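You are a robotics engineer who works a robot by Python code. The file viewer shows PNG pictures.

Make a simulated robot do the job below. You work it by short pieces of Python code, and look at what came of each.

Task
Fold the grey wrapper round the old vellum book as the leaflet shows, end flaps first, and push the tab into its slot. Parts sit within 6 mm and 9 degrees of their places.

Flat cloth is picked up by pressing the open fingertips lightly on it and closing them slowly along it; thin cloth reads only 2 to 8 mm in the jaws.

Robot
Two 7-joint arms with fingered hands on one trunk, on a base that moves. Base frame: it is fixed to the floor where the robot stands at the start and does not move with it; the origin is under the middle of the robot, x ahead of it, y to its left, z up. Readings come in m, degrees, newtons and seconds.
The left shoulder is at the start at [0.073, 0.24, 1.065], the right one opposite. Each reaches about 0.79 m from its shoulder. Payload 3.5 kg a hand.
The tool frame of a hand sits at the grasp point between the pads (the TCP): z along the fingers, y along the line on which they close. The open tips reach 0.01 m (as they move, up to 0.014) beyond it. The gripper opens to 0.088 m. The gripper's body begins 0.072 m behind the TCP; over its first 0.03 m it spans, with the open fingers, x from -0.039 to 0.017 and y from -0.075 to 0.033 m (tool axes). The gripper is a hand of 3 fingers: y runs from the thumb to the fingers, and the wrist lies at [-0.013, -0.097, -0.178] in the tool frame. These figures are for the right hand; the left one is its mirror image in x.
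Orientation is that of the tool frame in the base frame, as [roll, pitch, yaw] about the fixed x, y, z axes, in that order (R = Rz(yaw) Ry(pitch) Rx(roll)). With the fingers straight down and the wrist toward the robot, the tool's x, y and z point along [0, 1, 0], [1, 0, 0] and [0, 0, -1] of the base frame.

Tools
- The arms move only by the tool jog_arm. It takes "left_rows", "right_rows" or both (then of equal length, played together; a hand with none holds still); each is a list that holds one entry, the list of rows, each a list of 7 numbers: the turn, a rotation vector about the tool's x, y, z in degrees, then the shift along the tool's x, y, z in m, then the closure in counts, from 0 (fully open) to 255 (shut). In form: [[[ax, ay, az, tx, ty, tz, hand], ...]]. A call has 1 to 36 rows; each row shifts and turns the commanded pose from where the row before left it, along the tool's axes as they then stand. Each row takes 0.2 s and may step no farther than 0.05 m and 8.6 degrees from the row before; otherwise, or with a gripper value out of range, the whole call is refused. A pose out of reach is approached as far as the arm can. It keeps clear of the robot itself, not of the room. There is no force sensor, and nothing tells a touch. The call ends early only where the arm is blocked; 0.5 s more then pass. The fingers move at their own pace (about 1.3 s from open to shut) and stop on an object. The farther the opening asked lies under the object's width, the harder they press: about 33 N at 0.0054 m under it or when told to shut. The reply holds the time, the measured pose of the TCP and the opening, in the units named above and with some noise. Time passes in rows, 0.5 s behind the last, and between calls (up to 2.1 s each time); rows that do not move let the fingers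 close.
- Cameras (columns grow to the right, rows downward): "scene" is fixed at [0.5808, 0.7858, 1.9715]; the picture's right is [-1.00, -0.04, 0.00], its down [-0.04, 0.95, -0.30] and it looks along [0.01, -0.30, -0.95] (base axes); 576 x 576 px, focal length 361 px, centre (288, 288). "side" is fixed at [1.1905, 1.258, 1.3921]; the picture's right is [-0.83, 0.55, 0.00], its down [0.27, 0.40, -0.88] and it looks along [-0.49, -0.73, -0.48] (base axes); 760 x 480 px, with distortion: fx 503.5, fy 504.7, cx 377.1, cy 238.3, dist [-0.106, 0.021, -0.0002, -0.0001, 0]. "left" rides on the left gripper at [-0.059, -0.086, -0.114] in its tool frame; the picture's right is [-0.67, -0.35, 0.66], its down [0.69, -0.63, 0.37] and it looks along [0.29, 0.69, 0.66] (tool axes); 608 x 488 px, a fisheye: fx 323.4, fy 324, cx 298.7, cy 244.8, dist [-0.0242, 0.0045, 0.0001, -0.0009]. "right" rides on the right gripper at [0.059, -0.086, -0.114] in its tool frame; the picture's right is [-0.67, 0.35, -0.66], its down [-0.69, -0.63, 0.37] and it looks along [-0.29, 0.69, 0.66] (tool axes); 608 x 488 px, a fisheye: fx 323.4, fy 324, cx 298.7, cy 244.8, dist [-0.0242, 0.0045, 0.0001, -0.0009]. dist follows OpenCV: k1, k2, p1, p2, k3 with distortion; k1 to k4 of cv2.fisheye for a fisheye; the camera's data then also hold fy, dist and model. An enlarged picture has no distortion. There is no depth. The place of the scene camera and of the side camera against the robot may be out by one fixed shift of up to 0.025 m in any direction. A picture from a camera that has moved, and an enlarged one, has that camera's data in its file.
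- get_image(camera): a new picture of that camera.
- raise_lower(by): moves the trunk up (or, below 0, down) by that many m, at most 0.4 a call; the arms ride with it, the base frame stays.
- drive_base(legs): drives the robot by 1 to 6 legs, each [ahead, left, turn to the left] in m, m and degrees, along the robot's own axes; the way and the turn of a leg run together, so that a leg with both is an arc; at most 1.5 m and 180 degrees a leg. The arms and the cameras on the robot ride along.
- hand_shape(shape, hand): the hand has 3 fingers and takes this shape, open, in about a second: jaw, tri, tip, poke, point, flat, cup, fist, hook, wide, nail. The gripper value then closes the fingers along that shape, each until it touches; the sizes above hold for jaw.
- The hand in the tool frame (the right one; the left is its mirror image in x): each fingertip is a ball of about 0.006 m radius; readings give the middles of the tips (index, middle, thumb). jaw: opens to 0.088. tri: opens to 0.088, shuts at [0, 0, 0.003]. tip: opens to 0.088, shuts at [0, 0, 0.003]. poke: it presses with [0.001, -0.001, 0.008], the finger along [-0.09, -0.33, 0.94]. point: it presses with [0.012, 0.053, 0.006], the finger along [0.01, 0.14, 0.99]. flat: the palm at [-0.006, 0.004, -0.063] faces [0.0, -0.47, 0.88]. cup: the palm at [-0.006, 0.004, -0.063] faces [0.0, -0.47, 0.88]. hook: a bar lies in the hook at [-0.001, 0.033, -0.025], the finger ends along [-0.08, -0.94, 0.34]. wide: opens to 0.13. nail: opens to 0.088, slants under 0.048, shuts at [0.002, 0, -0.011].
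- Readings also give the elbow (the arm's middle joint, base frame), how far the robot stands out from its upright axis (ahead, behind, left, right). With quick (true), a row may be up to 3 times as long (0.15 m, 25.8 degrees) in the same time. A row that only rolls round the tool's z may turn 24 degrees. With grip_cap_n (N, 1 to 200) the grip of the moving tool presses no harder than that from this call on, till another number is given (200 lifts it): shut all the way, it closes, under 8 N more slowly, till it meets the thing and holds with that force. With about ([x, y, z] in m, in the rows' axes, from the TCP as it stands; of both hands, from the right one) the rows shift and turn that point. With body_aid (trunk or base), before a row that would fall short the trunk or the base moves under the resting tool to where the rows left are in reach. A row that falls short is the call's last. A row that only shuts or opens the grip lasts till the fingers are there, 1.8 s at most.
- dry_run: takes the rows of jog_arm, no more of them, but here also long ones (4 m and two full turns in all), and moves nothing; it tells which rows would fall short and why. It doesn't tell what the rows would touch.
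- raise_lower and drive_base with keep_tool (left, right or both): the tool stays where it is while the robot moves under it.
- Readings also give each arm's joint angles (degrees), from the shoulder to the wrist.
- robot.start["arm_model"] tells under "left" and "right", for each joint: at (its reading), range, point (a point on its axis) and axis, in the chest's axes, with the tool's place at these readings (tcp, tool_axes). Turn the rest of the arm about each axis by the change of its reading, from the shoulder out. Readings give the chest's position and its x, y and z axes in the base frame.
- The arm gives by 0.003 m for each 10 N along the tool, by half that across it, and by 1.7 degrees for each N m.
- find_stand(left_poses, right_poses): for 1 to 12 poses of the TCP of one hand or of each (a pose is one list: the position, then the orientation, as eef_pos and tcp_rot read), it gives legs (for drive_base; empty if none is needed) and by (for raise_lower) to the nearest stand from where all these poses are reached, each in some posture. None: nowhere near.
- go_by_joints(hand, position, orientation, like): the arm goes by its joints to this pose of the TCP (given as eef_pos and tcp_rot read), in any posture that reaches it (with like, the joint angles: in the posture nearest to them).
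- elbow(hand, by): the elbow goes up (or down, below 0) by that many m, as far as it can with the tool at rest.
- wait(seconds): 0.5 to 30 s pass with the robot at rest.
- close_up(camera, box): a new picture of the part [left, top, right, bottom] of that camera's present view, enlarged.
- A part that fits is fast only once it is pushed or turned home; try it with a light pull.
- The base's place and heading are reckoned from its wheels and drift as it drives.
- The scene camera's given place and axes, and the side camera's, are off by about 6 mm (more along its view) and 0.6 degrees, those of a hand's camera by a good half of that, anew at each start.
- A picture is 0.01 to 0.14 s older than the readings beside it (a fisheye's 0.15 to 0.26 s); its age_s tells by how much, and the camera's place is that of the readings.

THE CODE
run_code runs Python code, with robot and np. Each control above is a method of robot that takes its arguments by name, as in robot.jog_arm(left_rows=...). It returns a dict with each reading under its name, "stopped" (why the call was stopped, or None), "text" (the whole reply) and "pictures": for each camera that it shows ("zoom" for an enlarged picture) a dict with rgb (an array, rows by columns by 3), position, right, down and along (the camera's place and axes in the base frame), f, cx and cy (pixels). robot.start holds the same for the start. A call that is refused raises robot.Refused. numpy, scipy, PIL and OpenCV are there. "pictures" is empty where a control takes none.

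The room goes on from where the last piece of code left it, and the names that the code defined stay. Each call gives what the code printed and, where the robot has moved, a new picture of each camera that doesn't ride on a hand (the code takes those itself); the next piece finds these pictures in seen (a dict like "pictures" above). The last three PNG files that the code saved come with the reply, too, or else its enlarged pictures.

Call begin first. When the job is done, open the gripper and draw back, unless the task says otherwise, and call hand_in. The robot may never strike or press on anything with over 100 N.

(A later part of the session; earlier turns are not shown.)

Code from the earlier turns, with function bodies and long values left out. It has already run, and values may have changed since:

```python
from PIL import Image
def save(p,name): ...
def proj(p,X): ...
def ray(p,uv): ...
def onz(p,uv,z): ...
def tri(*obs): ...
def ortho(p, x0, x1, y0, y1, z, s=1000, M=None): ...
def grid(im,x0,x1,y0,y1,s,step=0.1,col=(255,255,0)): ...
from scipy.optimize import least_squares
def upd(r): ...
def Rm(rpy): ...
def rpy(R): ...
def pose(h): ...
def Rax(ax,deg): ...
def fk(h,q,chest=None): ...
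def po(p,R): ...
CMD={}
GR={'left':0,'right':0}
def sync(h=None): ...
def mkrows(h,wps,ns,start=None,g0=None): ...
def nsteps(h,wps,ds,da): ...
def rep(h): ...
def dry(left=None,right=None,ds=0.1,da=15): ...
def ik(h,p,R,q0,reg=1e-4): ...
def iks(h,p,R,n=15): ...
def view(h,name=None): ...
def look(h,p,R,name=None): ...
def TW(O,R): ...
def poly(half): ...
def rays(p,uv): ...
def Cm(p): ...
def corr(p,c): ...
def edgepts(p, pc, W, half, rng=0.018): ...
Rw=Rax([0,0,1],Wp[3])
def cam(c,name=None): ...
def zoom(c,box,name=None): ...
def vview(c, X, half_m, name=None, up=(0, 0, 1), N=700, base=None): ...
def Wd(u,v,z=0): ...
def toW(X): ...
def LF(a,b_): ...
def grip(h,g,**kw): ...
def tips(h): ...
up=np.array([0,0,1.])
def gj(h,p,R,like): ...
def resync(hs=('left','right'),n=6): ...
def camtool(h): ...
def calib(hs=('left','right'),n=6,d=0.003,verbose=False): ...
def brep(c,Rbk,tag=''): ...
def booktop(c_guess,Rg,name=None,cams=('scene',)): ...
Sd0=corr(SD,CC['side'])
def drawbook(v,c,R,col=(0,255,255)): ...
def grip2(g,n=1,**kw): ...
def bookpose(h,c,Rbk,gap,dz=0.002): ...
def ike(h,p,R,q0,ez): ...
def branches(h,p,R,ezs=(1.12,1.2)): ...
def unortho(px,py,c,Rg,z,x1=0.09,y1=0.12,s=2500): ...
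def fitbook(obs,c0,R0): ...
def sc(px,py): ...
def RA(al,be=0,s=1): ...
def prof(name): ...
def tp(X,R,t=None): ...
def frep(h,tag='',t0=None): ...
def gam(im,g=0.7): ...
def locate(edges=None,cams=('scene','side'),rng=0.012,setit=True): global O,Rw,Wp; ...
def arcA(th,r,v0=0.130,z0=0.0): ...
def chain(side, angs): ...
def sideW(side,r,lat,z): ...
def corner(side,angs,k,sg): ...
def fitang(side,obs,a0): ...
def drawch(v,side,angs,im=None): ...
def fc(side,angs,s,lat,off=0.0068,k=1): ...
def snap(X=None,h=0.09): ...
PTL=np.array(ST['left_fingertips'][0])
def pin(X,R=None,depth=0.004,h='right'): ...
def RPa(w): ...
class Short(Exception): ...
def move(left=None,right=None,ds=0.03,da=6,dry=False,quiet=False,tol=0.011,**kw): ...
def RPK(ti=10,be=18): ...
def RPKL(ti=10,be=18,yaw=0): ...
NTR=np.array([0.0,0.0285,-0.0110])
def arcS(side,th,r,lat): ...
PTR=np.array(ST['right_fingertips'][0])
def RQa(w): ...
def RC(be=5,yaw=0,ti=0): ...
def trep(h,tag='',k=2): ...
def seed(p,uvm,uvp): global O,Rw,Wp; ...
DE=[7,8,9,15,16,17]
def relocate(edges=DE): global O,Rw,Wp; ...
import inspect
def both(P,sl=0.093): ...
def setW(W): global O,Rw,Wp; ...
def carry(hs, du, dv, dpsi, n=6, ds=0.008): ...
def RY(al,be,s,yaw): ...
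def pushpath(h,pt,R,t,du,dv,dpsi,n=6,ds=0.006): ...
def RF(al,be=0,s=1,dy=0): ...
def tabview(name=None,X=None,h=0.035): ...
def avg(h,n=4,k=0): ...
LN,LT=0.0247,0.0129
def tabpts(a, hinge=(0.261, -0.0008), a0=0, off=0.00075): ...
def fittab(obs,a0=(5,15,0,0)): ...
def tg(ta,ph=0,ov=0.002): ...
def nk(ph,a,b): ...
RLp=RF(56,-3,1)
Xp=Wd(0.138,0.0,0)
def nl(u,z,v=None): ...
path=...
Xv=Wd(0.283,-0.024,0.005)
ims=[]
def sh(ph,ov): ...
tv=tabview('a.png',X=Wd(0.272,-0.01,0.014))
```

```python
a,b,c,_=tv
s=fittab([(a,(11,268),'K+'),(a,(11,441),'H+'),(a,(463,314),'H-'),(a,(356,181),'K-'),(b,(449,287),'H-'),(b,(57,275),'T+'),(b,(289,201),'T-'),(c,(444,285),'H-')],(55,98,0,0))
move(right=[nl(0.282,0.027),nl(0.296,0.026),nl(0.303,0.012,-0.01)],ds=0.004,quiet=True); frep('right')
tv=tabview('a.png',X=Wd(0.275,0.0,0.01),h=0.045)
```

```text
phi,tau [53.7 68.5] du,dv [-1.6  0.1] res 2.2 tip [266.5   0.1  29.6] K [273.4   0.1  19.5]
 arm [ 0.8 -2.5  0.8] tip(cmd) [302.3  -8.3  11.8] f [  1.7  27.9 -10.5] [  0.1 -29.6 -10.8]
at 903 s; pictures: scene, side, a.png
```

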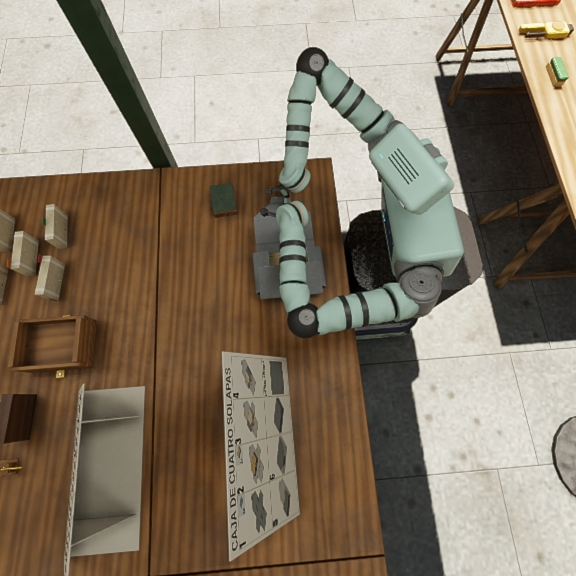

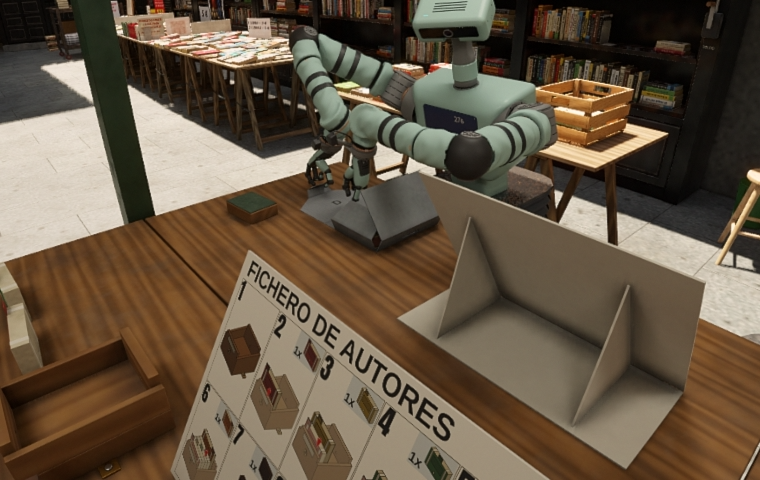

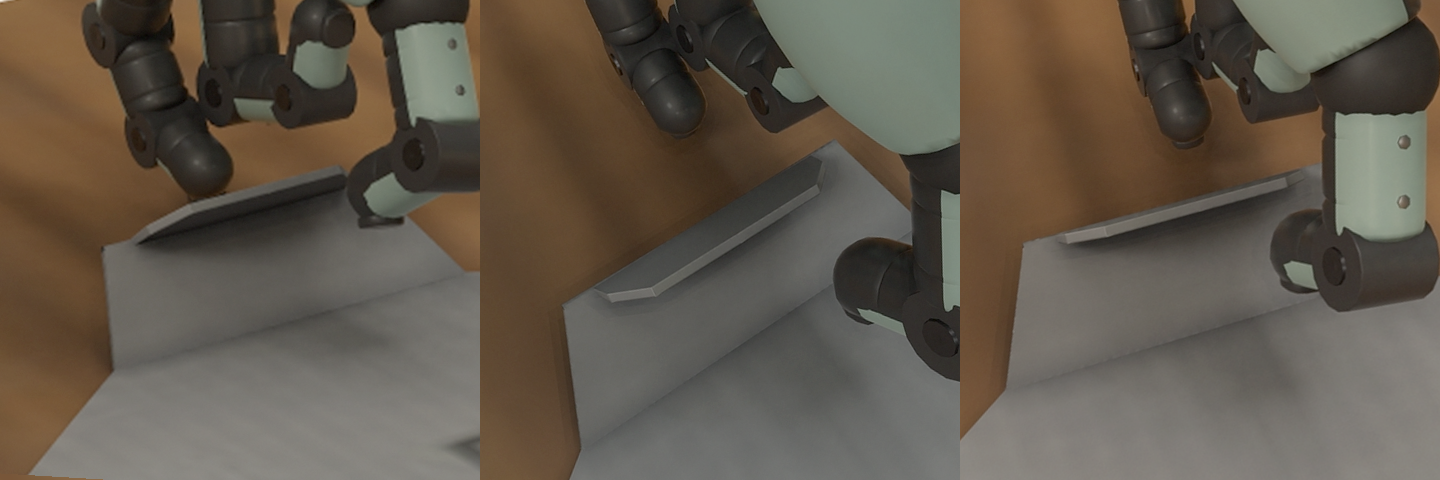

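```python
a,b,c,_=tv
s=fittab([(a,(103,246),'K+'),(a,(114,370),'H+'),(a,(466,270),'H-'),(a,(194,210),'T+'),(a,(344,173),'T-'),(b,(85,305),'K+'),(b,(354,141),'K-'),(b,(101,451),'H+'),(b,(177,296),'T+'),(b,(340,190),'T-'),(c,(64,242),'K+'),(c,(46,389),'H+'),(c,(153,235),'T+'),(c,(327,186),'T-')],(35,98,0,0))
```

```text
phi,tau [41.  98.9] du,dv [-1.6  0.7] res 2.1 tip [267.7   0.7  23.1] K [277.6   0.7  16. ]
at 903 s; pictures: none, as the robot has not moved
```

```python
move(right=tp(Wd(0.305,0.0,0.05),RF(30,4,-1),NTR),ds=0.015,quiet=True)
upd(robot.hand_shape(shape='point',hand='right')); GR['right']=0
RD1=RF(46,2,-1)
def npt(ph,s=0.019,H=(0.2595,-0.0008)):
    c,s_=np.cos(np.radians(ph)),np.sin(np.radians(ph)); return tp(Wd(H[0]+s*c+0.0068*s_,0,H[1]+s*s_-0.0068*c),RD1,PTR)
move(right=[tp(Wd(0.30,0,0.04),RD1,PTR),tp(Wd(0.295,0,0.008),RD1,PTR)],ds=0.01); avg('right',2)
move(right=[npt(p) for p in(42,52,62,72,82,90,97)],ds=0.002,quiet=True); frep('right'); tv1=tabview(X=Wd(0.265,0.0,0.014),h=0.045)
move(right=[npt(p) for p in(80,60,45)]+[tp(Wd(0.295,0,0.01),RD1,PTR)],ds=0.005,quiet=True); tv=tabview(X=Wd(0.265,0.0,0.014),h=0.045)
Image.fromarray(np.vstack([tv1[3],tv[3]])).save('a.png')
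```

```text
right pos [0.6048 0.1293 0.9082] err mm [-0.8 -1.1  0.8] rot err [-0.   0.1 -0.2] open 0.0003 q [125.2, 86.7, -112.0, 130.3, -93.6, 71.1, -51.7] elb [0.4655, -0.1714, 1.1978]
right arm [ 0.1 -1.  -0.4] sd [0.3 0.2 0.1] f [11.1 53.3  0.1] sd [0. 0. 0.] tipW [295.6  -1.8   7.3] rot [-0.1   0.   -0.15]
 arm [ 1.8 -0.3  1.5] tip(cmd) [264.3   0.4  19. ] f [12.3 53.   0. ] [ 14.8  26.2 -23.2]
at 916 s; pictures: scene, side, a.png
```

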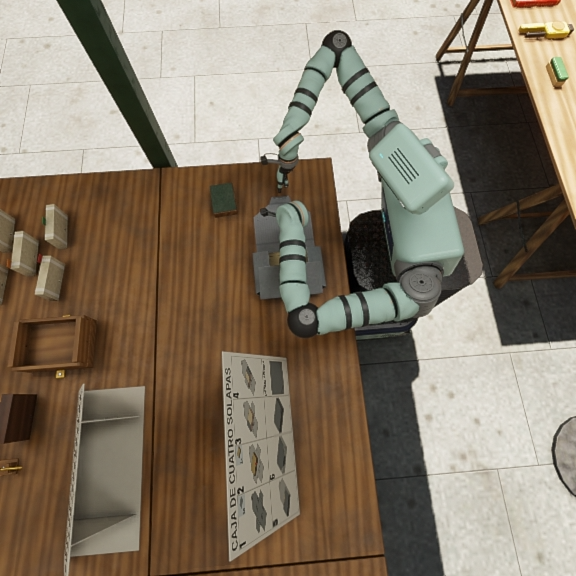

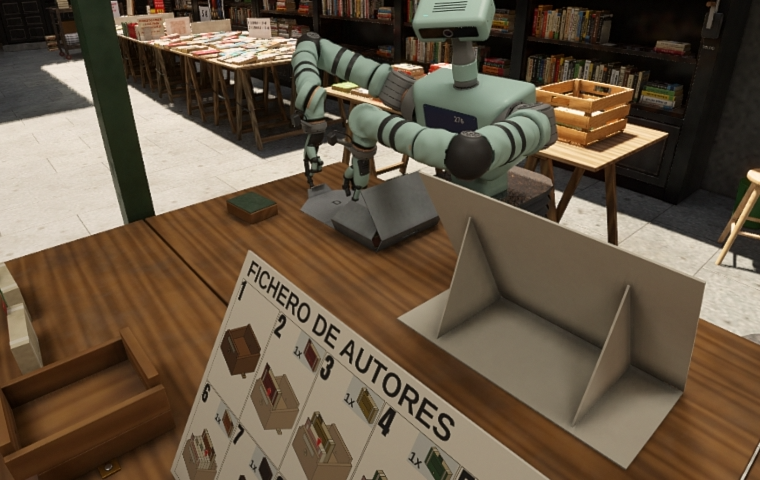

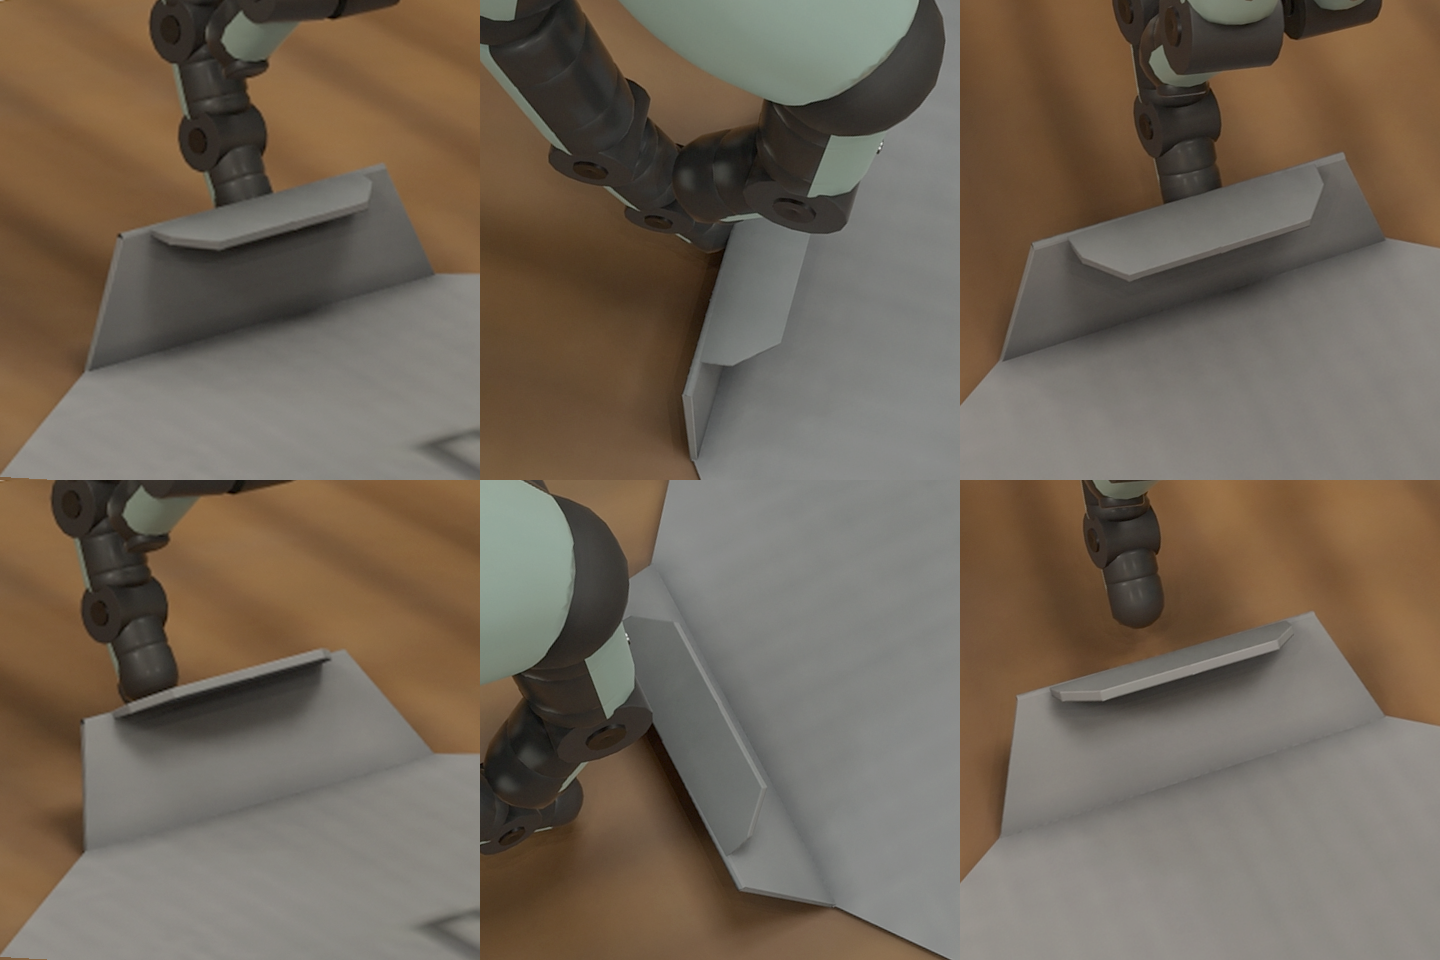

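```python
a,b,c,_=tv1
s=fittab([(a,(123,238),'K+'),(a,(386,168),'K-'),(a,(91,370),'H+'),(a,(435,273),'H-'),(a,(221,250),'T+'),(a,(369,209),'T-'),(b,(211,398),'K+'),(b,(218,460),'H+'),(b,(301,343),'T+'),(c,(75,247),'K+'),(c,(384,158),'K-'),(c,(44,361),'H+'),(c,(426,239),'H-'),(c,(171,280),'T+'),(c,(350,225),'T-')],(85,98,0,0))
a,b,c,_=tv
s=fittab([(a,(85,241),'K+'),(a,(345,171),'K-'),(a,(87,370),'H+'),(a,(434,273),'H-'),(a,(178,219),'T+'),(a,(330,175),'T-'),(b,(264,407),'K+'),(b,(354,426),'H+'),(b,(287,306),'T+'),(b,(200,143),'T-'),(c,(58,217),'K+'),(c,(353,133),'K-'),(c,(41,357),'H+'),(c,(425,235),'H-'),(c,(145,221),'T+'),(c,(319,171),'T-')],(55,98,0,0))
```

```text
phi,tau [ 81.3 100.7] du,dv [-1.1 -0.4] res 2.4 tip [250.8  -0.4  22.4] K [262.9  -0.4  23.7]
phi,tau [ 51.4 101.6] du,dv [ 0.2 -0.6] res 2.1 tip [264.8  -0.6  23.7] K [276.1  -0.6  19. ]
at 916 s; pictures: none, as the robot has not moved
```

```python
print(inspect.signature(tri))
def tri2(obs):
    A=np.zeros((3,3));bb=np.zeros(3)
    for p,uv in obs:
        o,d=ray(p,uv); d=d/np.linalg.norm(d); M=np.eye(3)-np.outer(d,d); A+=M; bb+=M@o
    X=np.linalg.solve(A,bb); return X,[round(1000*np.linalg.norm(np.cross(X-ray(p,uv)[0],ray(p,uv)[1]/np.linalg.norm(ray(p,uv)[1]))),1) for p,uv in obs]
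X,e=tri2([(a,(148,198)),(c,(177,122)),(b,(78,317))]); print((toW(X)*1000).round(1),e); avg('right',2)
move(right=[npt(p) for p in(55,70,85,97,108,116,121)],ds=0.003,quiet=True); frep('right'); tv1=tabview(X=Wd(0.26,0.0,0.014),h=0.045)
move(right=[npt(p) for p in(105,85,65)]+[tp(Wd(0.295,0,0.014),RD1,PTR)],ds=0.005,quiet=True); tv=tabview(X=Wd(0.265,0.0,0.014),h=0.045)
Image.fromarray(np.vstack([tv1[3],tv[3]])).save('a.png')
```

```text
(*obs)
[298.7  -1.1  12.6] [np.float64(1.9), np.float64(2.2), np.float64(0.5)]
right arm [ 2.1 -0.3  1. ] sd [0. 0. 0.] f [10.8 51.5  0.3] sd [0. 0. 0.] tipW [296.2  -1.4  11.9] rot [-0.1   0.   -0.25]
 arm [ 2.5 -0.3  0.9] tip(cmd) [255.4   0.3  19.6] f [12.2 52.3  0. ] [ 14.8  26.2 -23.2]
at 924 s; pictures: scene, side, a.png
```

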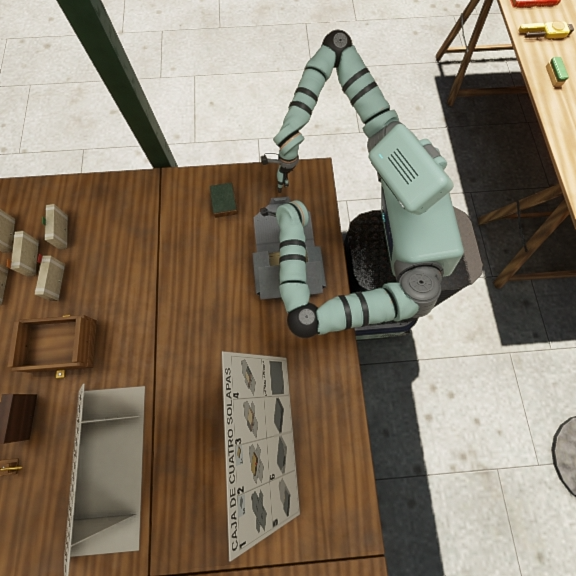

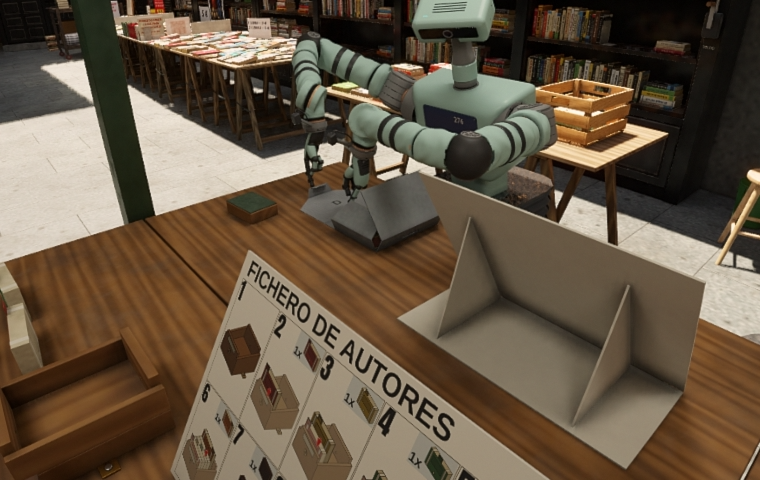

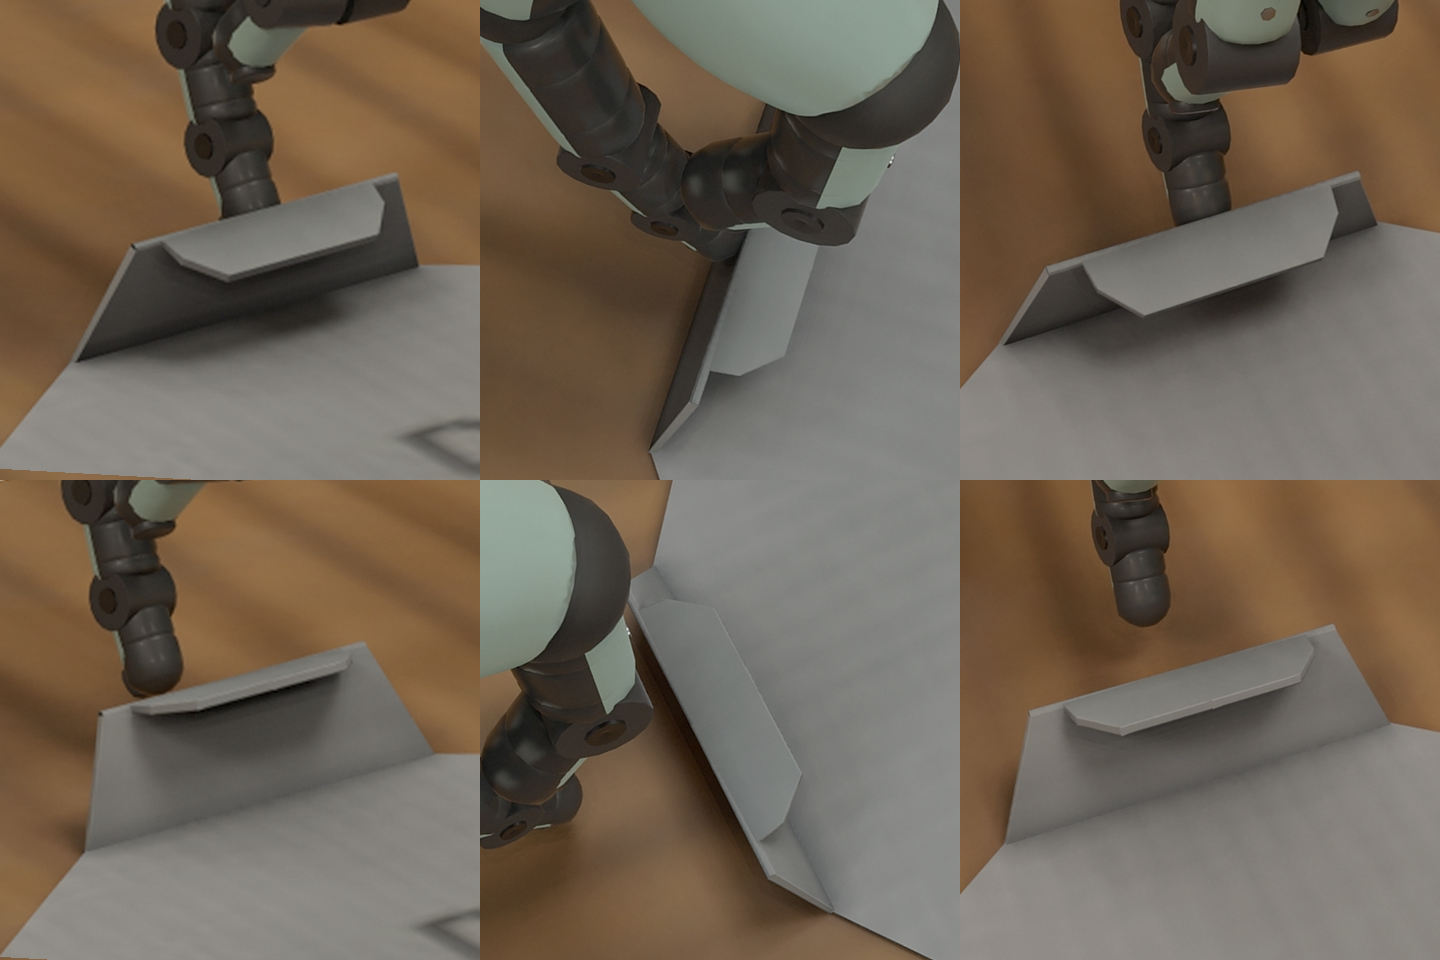

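```python
a,b,c,_=tv1
s=fittab([(a,(136,249),'K+'),(a,(399,180),'K-'),(a,(79,361),'H+'),(a,(419,265),'H-'),(a,(231,281),'T+'),(a,(379,236),'T-'),(b,(219,404),'K+'),(b,(175,451),'H+'),(b,(304,357),'T+'),(c,(90,273),'K+'),(c,(400,178),'K-'),(c,(46,345),'H+'),(c,(417,225),'H-'),(c,(183,317),'T+'),(c,(364,260),'T-')],(105,98,0,0))
a,b,c,_=tv
s=fittab([(a,(104,235),'K+'),(a,(364,165),'K-'),(a,(88,370),'H+'),(a,(434,273),'H-'),(a,(200,233),'T+'),(a,(350,188),'T-'),(b,(295,396),'K+'),(b,(353,430),'H+'),(b,(322,295),'T+'),(b,(236,130),'T-'),(c,(72,234),'K+'),(c,(373,148),'K-'),(c,(47,363),'H+'),(c,(429,242),'H-'),(c,(163,256),'T+'),(c,(341,203),'T-')],(65,98,0,0))
```

```text
phi,tau [103.7 101.6] du,dv [-1.  -0.7] res 2.4 tip [242.8  -0.7  17. ] K [253.4  -0.7  23. ]
phi,tau [ 66.2 105.2] du,dv [-0.7 -0.5] res 1.8 tip [257.4  -0.5  23. ] K [269.6  -0.5  22.1]
at 924 s; pictures: none, as the robot has not moved
```

```python
move(left=[tp(Xp+up*0.015,RLp,PTL),tp(Wd(0.14,0.0,0.10),RF(48,0,1),PTL),tp(Wd(0.08,0.03,0.17),RF(46,0,1),PTL),tp(Wd(-0.05,0.04,0.16),RF(46,0,1),PTL)],right=tp(Wd(0.30,0,0.09),RF(42,5,-1),PTR),ds=0.02)
locate(DE)
booktop(Wd(0.003,0,0.016),Rw,'b.png',('scene',))
va=vview('side',Wd(-0.02,0.0,0.05),0.15,'a.png',base=Sd0,N=700); vl=cam('left','c.png')
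```

```text
Traceback (most recent call last):
  File "code157", line 1, in <module>
    move(left=[tp(Xp+up*0.015,RLp,PTL),tp(Wd(0.14,0.0,0.10),RF(48,0,1),PTL),tp(Wd(0.08,0.03,0.17),RF(46,0,1),PTL),tp(Wd(-0.05,0.04,0.16),RF(46,0,1),PTL)],right=tp(Wd(0.30,0,0.09),RF(42,5,-1),PTR),ds=0.02)
    ~~~~^^^^^^^^^^^^^^^^^^^^^^^^^^^^^^^^^^^^^^^^^^^^^^^^^^^^^^^^^^^^^^^^^^^^^^^^^^^^^^^^^^^^^^^^^^^^^^^^^^^^^^^^^^^^^^^^^^^^^^^^^^^^^^^^^^^^^^^^^^^^^^^^^^^^^^^^^^^^^^^^^^^^^^^^^^^^^^^^^^^^^^^^^^^^^^^^^^^^
  File "code64", line 5, in move
    ns=np.max([nsteps(h,w,ds,da) for h,w in W.items()],axis=0)
ValueError: setting an array element with a sequence. The requested array has an inhomogeneous shape after 1 dimensions. The detected shape was (2,) + inhomogeneous part.
at 924 s; pictures: none, as the robot has not moved
```

```python
move(right=tp(Wd(0.30,0,0.09),RF(42,5,-1),PTR),ds=0.02,quiet=True)
move(left=[tp(Xp+up*0.015,RLp,PTL),tp(Wd(0.14,0.0,0.10),RF(48,0,1),PTL),tp(Wd(0.08,0.03,0.17),RF(46,0,1),PTL),tp(Wd(-0.05,0.04,0.16),RF(46,0,1),PTL)],ds=0.02)
locate(DE)
booktop(Wd(0.003,0,0.016),Rw,'b.png',('left',))
va=vview('side',Wd(-0.02,0.0,0.05),0.15,'a.png',base=Sd0,N=700); vl=cam('left','c.png')
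```

```text
left pos [0.6058 0.4057 1.0584] err mm [ 1.6  0.3 -0.6] rot err [ 0.1  0.1 -0.3] open 0.0806 q [116.2, 67.3, -69.1, 110.3, -97.8, 110.6, -51.9] elb [0.4374, 0.7058, 1.1958]
wrapper [  0.5791   0.3893   0.8617 -81.3933] shift [-1.3  0.5  0. ] -0.25 n 79 med 0.15
at 930 s; pictures: scene, side, b.png, a.png, c.png
```

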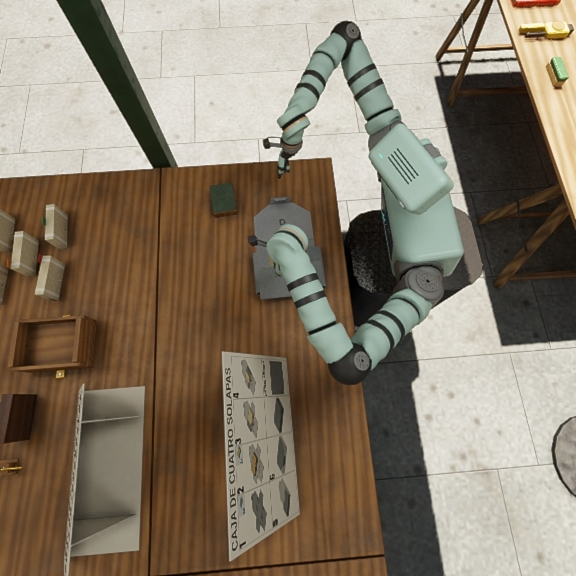

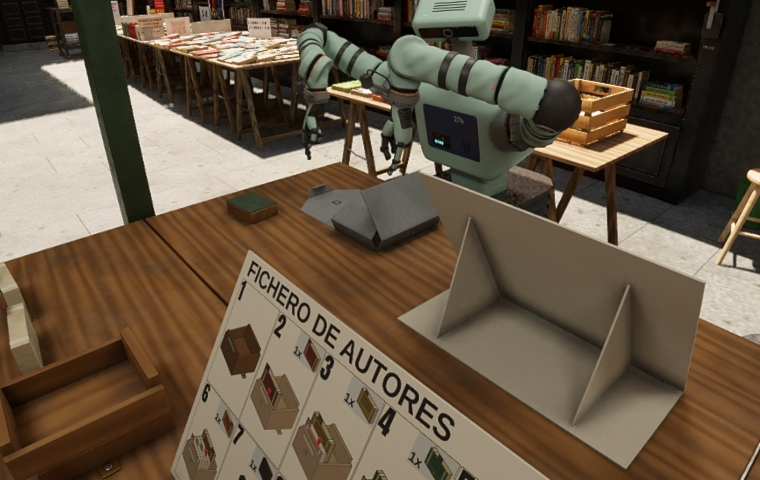

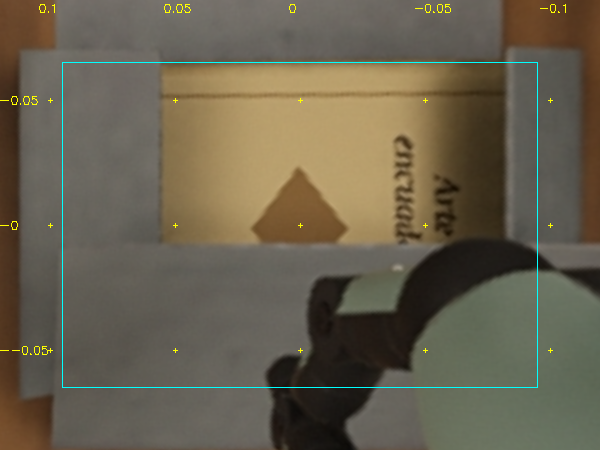

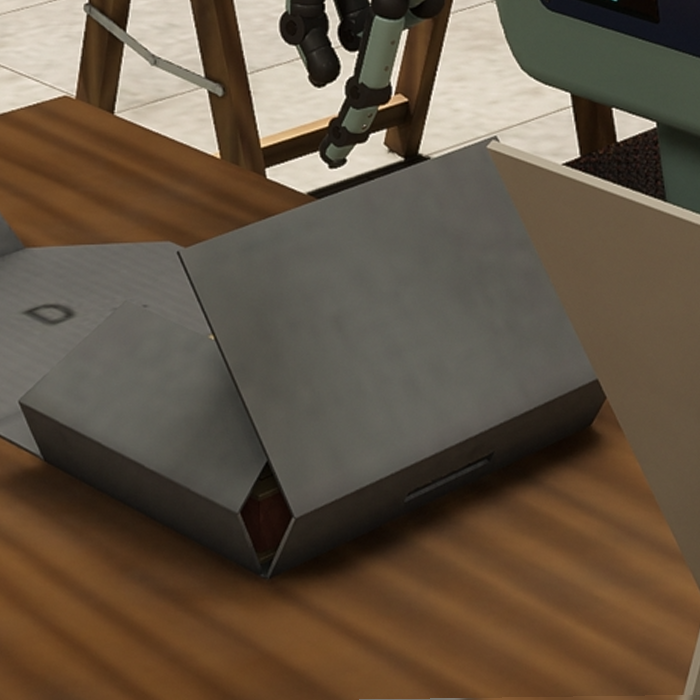

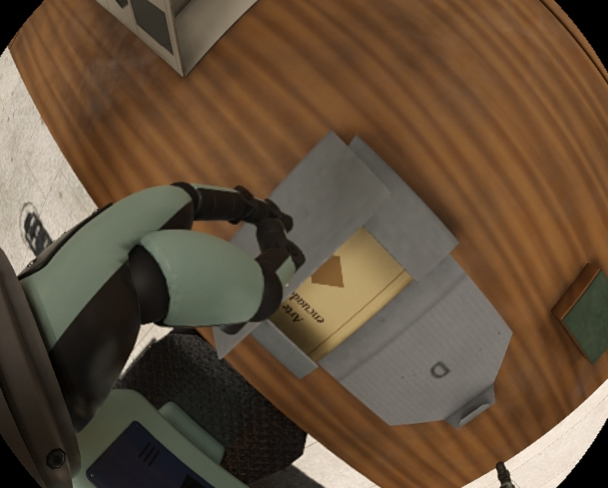

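```python
RLc=RF(52,0,1); fr=[]
move(left=[tp(fc('C',(68,55),0.085,0.035),RLc,PTL)],ds=0.015,quiet=True)
move(left=[tp(fc('C',a,0.085,0.035),RLc,PTL) for a in [(68,64),(70,73),(74,81),(80,87),(86,90)]]+[tp(Wd(0.013,0.035,0.0425),RLc,PTL)],ds=0.005,quiet=True); frep('left'); snap(Wd(-0.02,0,0.04),0.14)
RRh=RF(54,10,-1)
move(right=[tp(Wd(0.15,-0.04,0.10),RF(48,10,-1),PTR),tp(Wd(0.03,-0.04,0.07),RRh,PTR),tp(Wd(0.025,-0.04,0.05),RRh,PTR)],ds=0.02,quiet=True)
move(right=tp(Wd(0.025,-0.04,0.0425),RRh,PTR),ds=0.003); frep('right'); snap(Wd(-0.02,0,0.04),0.14)
Image.fromarray(np.hstack(fr)).save('a.png'); locate(DE)
```

```text
arm [ 0.4 -0.2  2.4] tip(cmd) [12.6 34.1 41.5] f [-11.4  53.3  -0.1] [-14.3  26.5 -22.7]
right pos [0.5197 0.3852 0.9456] err mm [-0.1 -1.   1.3] rot err [ 0.  0. -0.] open 0.0 q [132.3, 42.5, -95.2, 127.4, -101.5, 59.2, 4.3] elb [0.5524, 0.0364, 1.2379]
 arm [ 1.  -0.2  1.3] tip(cmd) [ 24.9 -40.4  43.5] f [11.7 51.9 -0.2] [ 14.8  26.2 -23.2]
wrapper [  0.5793   0.3892   0.8617 -81.3885] shift [0.2 0.1 0. ] 0.0 n 64 med 0.18
at 940 s; pictures: scene, side, a.png
```

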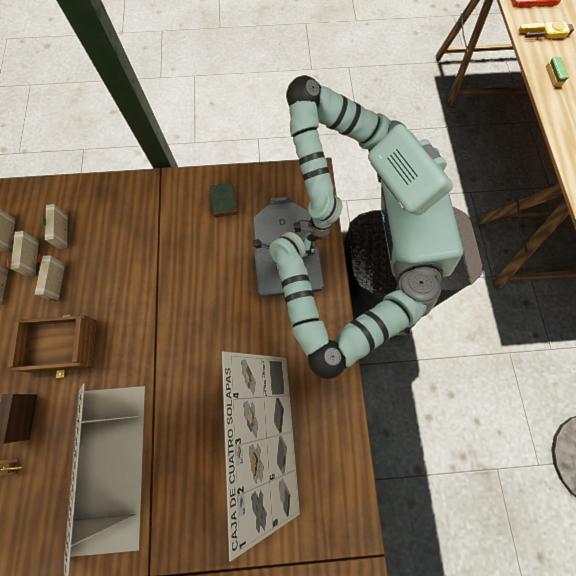

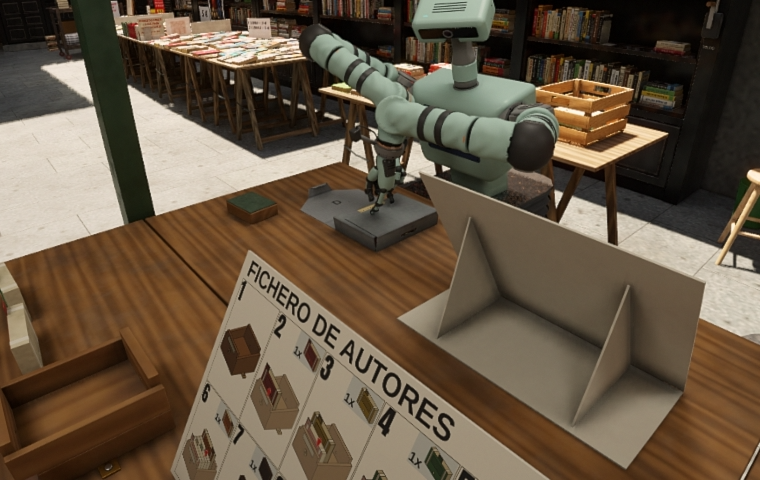

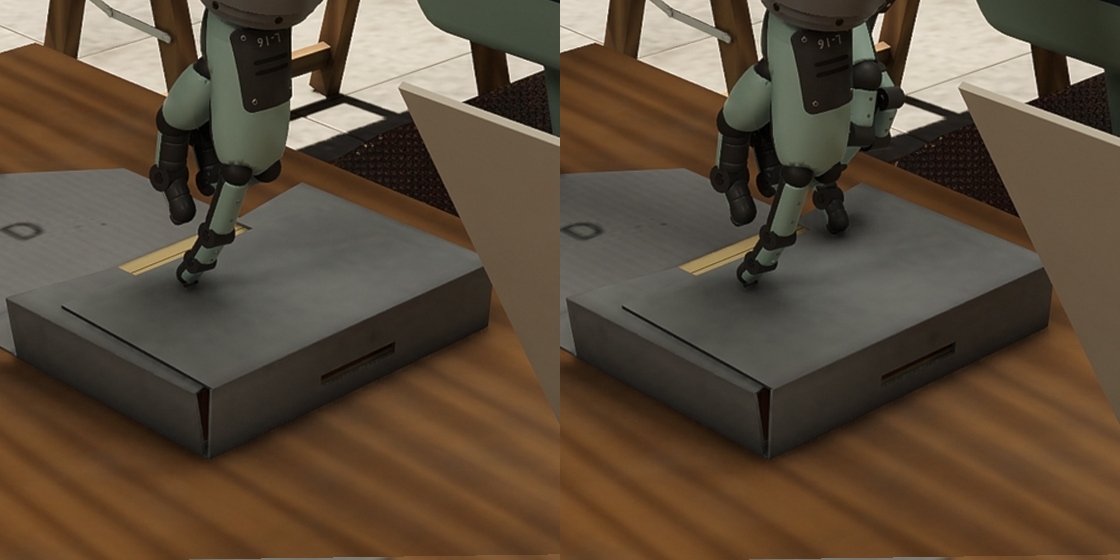

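```python
fr=[]
RLk=RF(58,0,1,-42); Xk=(-0.052,0.084)
move(left=[tp(Wd(0.013,0.035,0.06),RLc,PTL),tp(Wd(Xk[0],Xk[1],0.062),RLk,PTL),tp(Wd(Xk[0],Xk[1],0.048),RLk,PTL)],ds=0.015); avg('left',2); snap(Wd(-0.02,0,0.04),0.14)
move(left=tp(Wd(Xk[0]+0.002,Xk[1],0.0385),RLk,PTL),ds=0.002,quiet=True); avg('left',2)
move(right=[tp(Wd(0.025,-0.04,0.05),RRh,PTR),tp(Wd(0.025,-0.04,0.075),RRh,PTR)],ds=0.006,quiet=True); snap(Wd(-0.02,0,0.04),0.14); avg('left',2)
Image.fromarray(np.hstack(fr)).save('a.png'); vl=cam('left','c.png')
```

```text
left pos [0.6304 0.438  0.9525] err mm [ 1.5  1.5 -1.3] rot err [ 0.1  0.2 -0.2] open 0.0 q [100.8, 64.7, -74.4, 96.5, -92.3, 103.3, -109.5] elb [0.4551, 0.718, 1.1266]
left arm [-1.3  1.8 -1.4] sd [0. 0. 0.] f [-11.9  53.6  -0.7] sd [0. 0. 0.] tipW [-54.3  86.1  45.7] rot [-0.15  0.13 -0.11]
left arm [-1.5  1.3  3.8] sd [0.2 0.6 0.4] f [-11.   50.1   1.6] sd [0. 0. 0.] tipW [-50.3  82.4  43.1] rot [ 0.83  0.47 -0.21]
left arm [-1.   0.4  4.4] sd [0.1 1.1 1.1] f [-10.8  51.6   0.4] sd [0.1 0.4 0.8] tipW [-51.1  82.5  43.1] rot [ 0.68  0.46 -0.21]
at 950 s; pictures: scene, side, a.png, c.png
```

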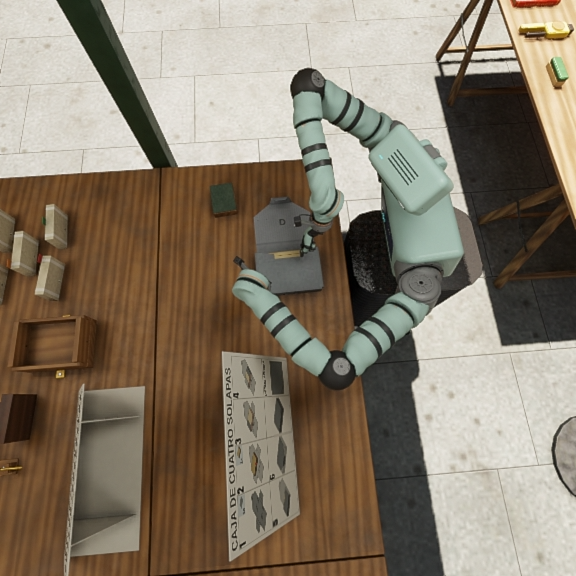

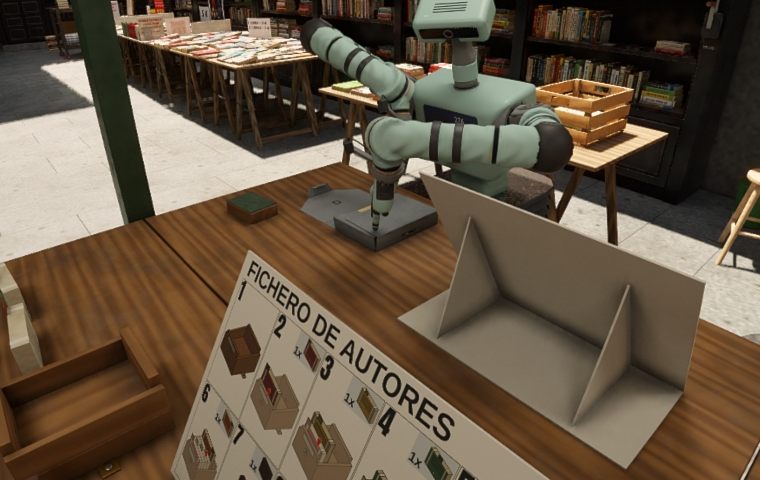

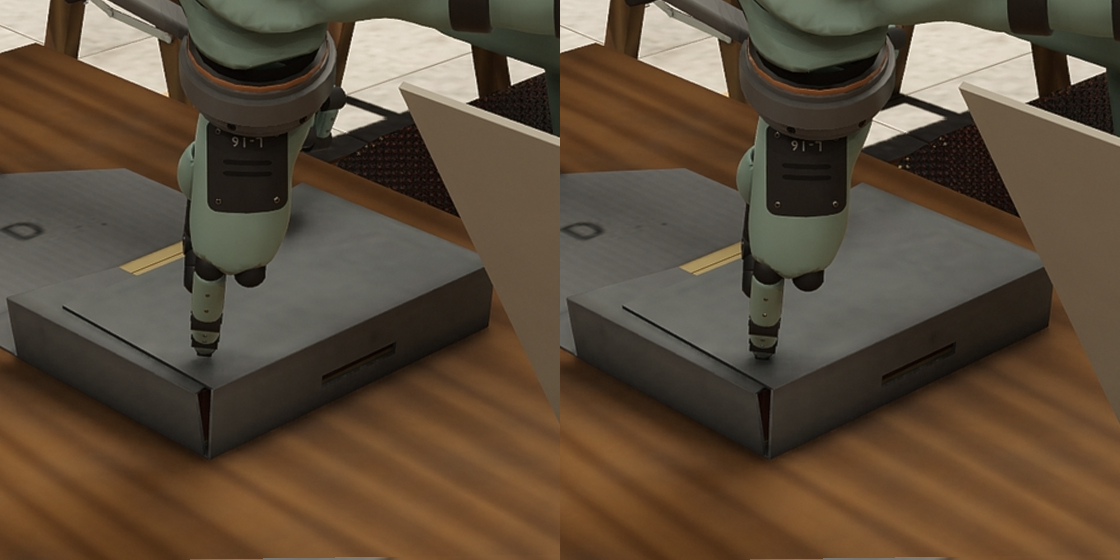

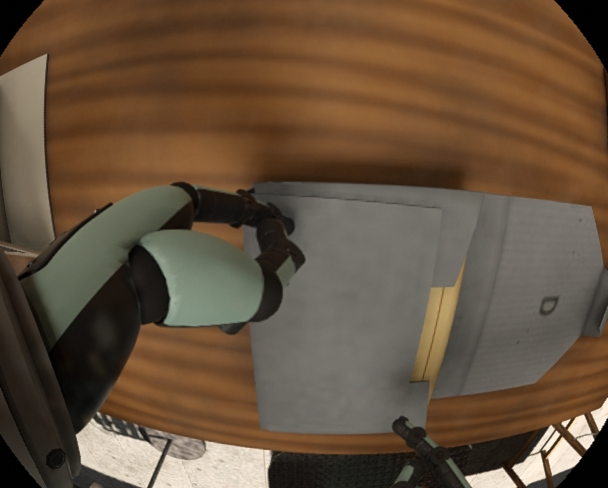

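```python
fr=[]; RD1=RF(48,3,-1)
move(right=[tp(Wd(0.15,-0.02,0.09),RF(48,8,-1),PTR),tp(Wd(0.29,0.0,0.06),RD1,PTR),tp(Wd(0.285,0.005,0.007),RD1,PTR)],ds=0.02); avg('right',2)
def lid(th,ov=0.0035):
    t=np.radians(th); a_=0.1475+0.0102-ov-0.001*t; b_=0.0063-0.006*t
    return tp(Wd(0.113+a_*np.cos(t)-b_*np.sin(t)-0.0035,0.005,-0.0008+a_*np.sin(t)+b_*np.cos(t)),RD1,PTR)
move(right=[tp(Wd(0.272,0.005,0.0055),RD1,PTR),lid(0),lid(3),lid(7)],ds=0.003,quiet=True)
move(right=[lid(t) for t in(12,18,24,30)],ds=0.008,quiet=True); frep('right'); snap(Wd(0.2,0,0.06),0.13)
Image.fromarray(np.hstack(fr)).save('a.png'); vl=cam('left','c.png')
```

```text
right pos [0.6068 0.1399 0.9098] err mm [-1.1 -0.9  2.4] rot err [ 0.1  0.  -0. ] open 0.0 q [122.6, 86.0, -109.3, 130.1, -93.5, 69.0, -50.2] elb [0.4726, -0.1748, 1.1964]
right arm [ 0.3 -1.3  2.8] sd [0.1 0.  0. ] f [11.1 53.6  0.2] sd [0. 0. 0.] tipW [285.9   2.9   9.2] rot [ 0.   -0.1   0.08]
 arm [ 2.3 -2.1  3.1] tip(cmd) [241.9   4.1  79. ] f [11.  53.2 -0.6] [ 14.8  26.2 -23.2]
at 960 s; pictures: scene, side, a.png, c.png
```

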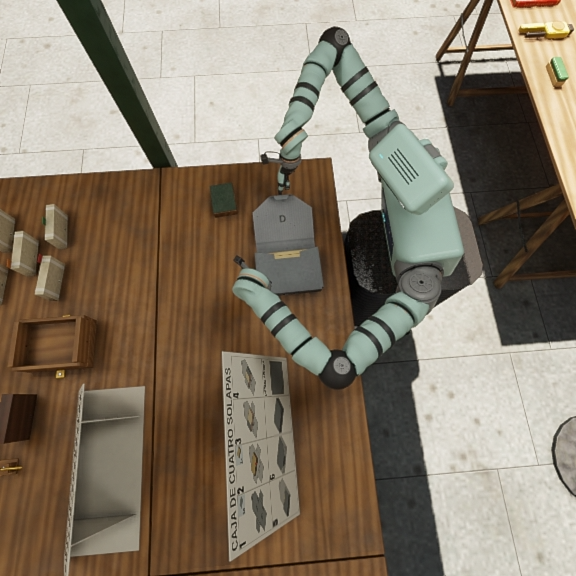

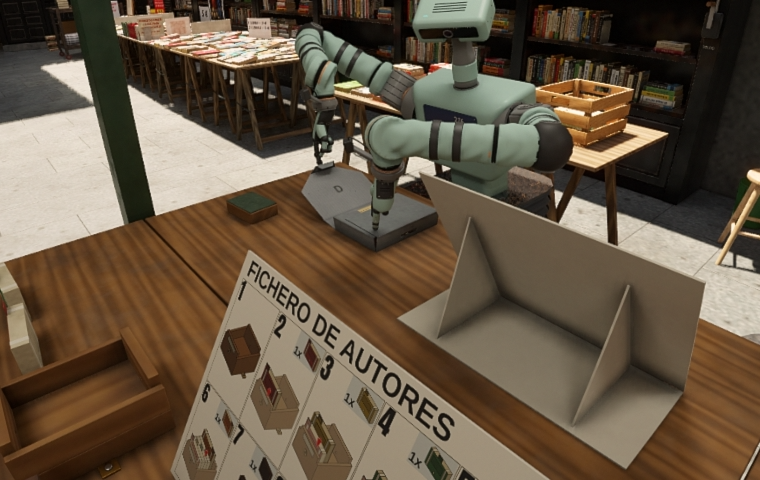

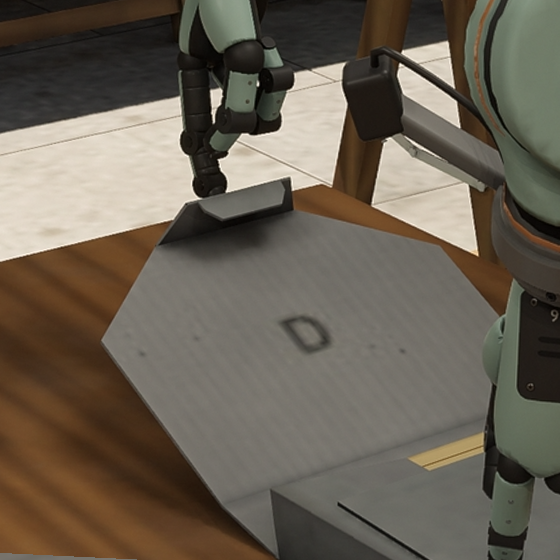

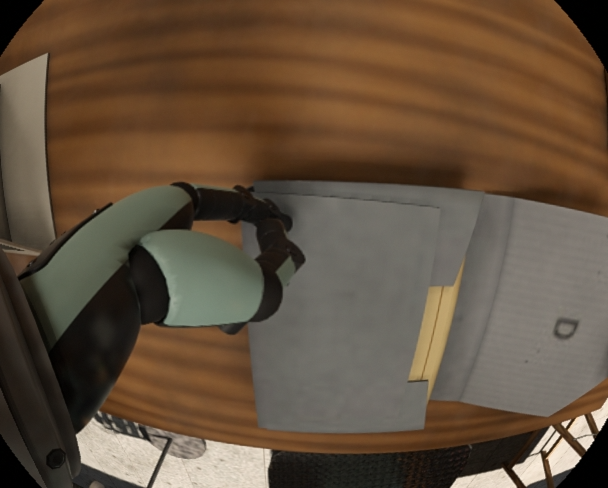

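```python
def Dpts(a,du=0,dv=0):
    P=chain('D',a); P[3]=P[2]+(P[3]-P[2])*LN/0.025; d=np.radians(sum(a)); P[4]=P[3]+LT*np.array([np.cos(d),np.sin(d)]); S_=P[1]+(P[2]-P[1])*0.103/0.148; out={}
    for n,Q,w in(('B',P[0],0.0985),('W',P[1],0.0985),('S',S_,0.0985),('H',P[2],0.0405),('K',P[3],0.0305),('T',P[4],0.0173)):
        for s,c in((1,'+'),(-1,'-')): out[n+c]=Wd(Q[0]+du,dv+s*w,Q[1])
    return out
def fitD(obs,a0,wp=(0.02,0.02,0.02,0.1)):
    def f(x):
        P=Dpts(x[:4],x[4],x[5]); return np.r_[np.concatenate([np.cross(P[n]-ray(p,uv)[0],ray(p,uv)[1]) for p,uv,n in obs])*1000,x[4]*400,x[5]*400,(x[:4]-a0)*np.array(wp)]
    s=least_squares(f,np.r_[a0,0,0].astype(float),x_scale=[1,1,1,1,.001,.001]); P=Dpts(s.x[:4],*s.x[4:])
    print('D',s.x[:4].round(1),'du,dv',(s.x[4:]*1000).round(1),'res',np.abs(s.fun).max().round(1),{n:(toW((P[n+'+']+P[n+'-'])/2)*1000).round(1)[[0,2]].tolist() for n in 'WHKT'}); return s.x
va=vview('side',Wd(0.2,0,0.06),0.13,base=Sd0,N=560)
x=fitD([(va,(218,503),'W+'),(va,(102,342),'S+'),(va,(441,246),'S-'),(va,(158,245),'H+'),(va,(292,209),'H-'),(va,(187,203),'K+'),(va,(290,178),'K-'),(va,(222,220),'T+'),(va,(280,204),'T-')],np.array([10,20,80,102]))
```

```text
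D [ 12.3  13.6  90.9 102.9] du,dv [-0.3 -1.4] res 1.7 {'W': [111.8, 7.7], 'H': [244.9, 72.4], 'K': [233.8, 94.4], 'T': [223.8, 86.2]}
at 960 s; pictures: 1576_zoom.png
```

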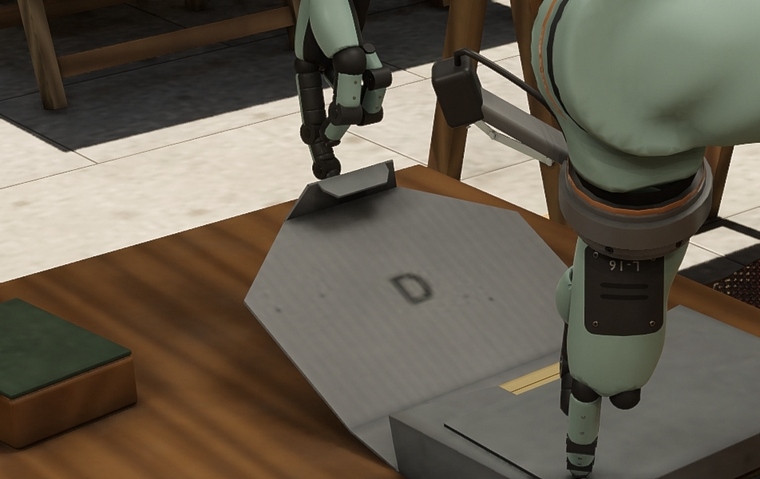

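```python
fr=[]
def lid2(w,o,s):
    P=chain('D',(w,o)); t=np.radians(w+o+88); c=P[2]+s*np.array([np.cos(t),np.sin(t)])+0.0068*np.array([np.sin(t),-np.cos(t)])
    return c
cur=toW(CMD['right'][0]+RD1@PTR); c0=lid2(12.3,13.6,0.008); offs=cur[[0,2]]-c0; print(offs)
def L2(w,o,s): c=lid2(w,o,s)+offs; return tp(Wd(c[0],0.005,c[1]),RD1,PTR)
move(right=[L2(15,22,0.007),L2(17.5,30,0.006),L2(19.5,37,0.005)],ds=0.008,quiet=True); frep('right'); snap(Wd(0.16,0,0.09),0.13)
move(right=[L2(21,44,0.004),L2(22,50,0.0035),L2(23,55,0.003)],ds=0.008,quiet=True); frep('right'); snap(Wd(0.16,0,0.09),0.13)
Image.fromarray(np.hstack(fr)).save('a.png'); vl=cam('left','c.png')
```

```text
[-0.0071837  -0.00366341]
 arm [ 1.7 -2.   1.4] tip(cmd) [186.    4.1 141. ] f [11.  53.2 -0.6] [ 14.8  26.2 -23.2]
 arm [ 3.2 -0.3  1.6] tip(cmd) [132.1   3.7 164.3] f [10.7 51.9 -0.4] [ 14.8  26.2 -23.2]
at 965 s; pictures: scene, side, a.png, c.png
```

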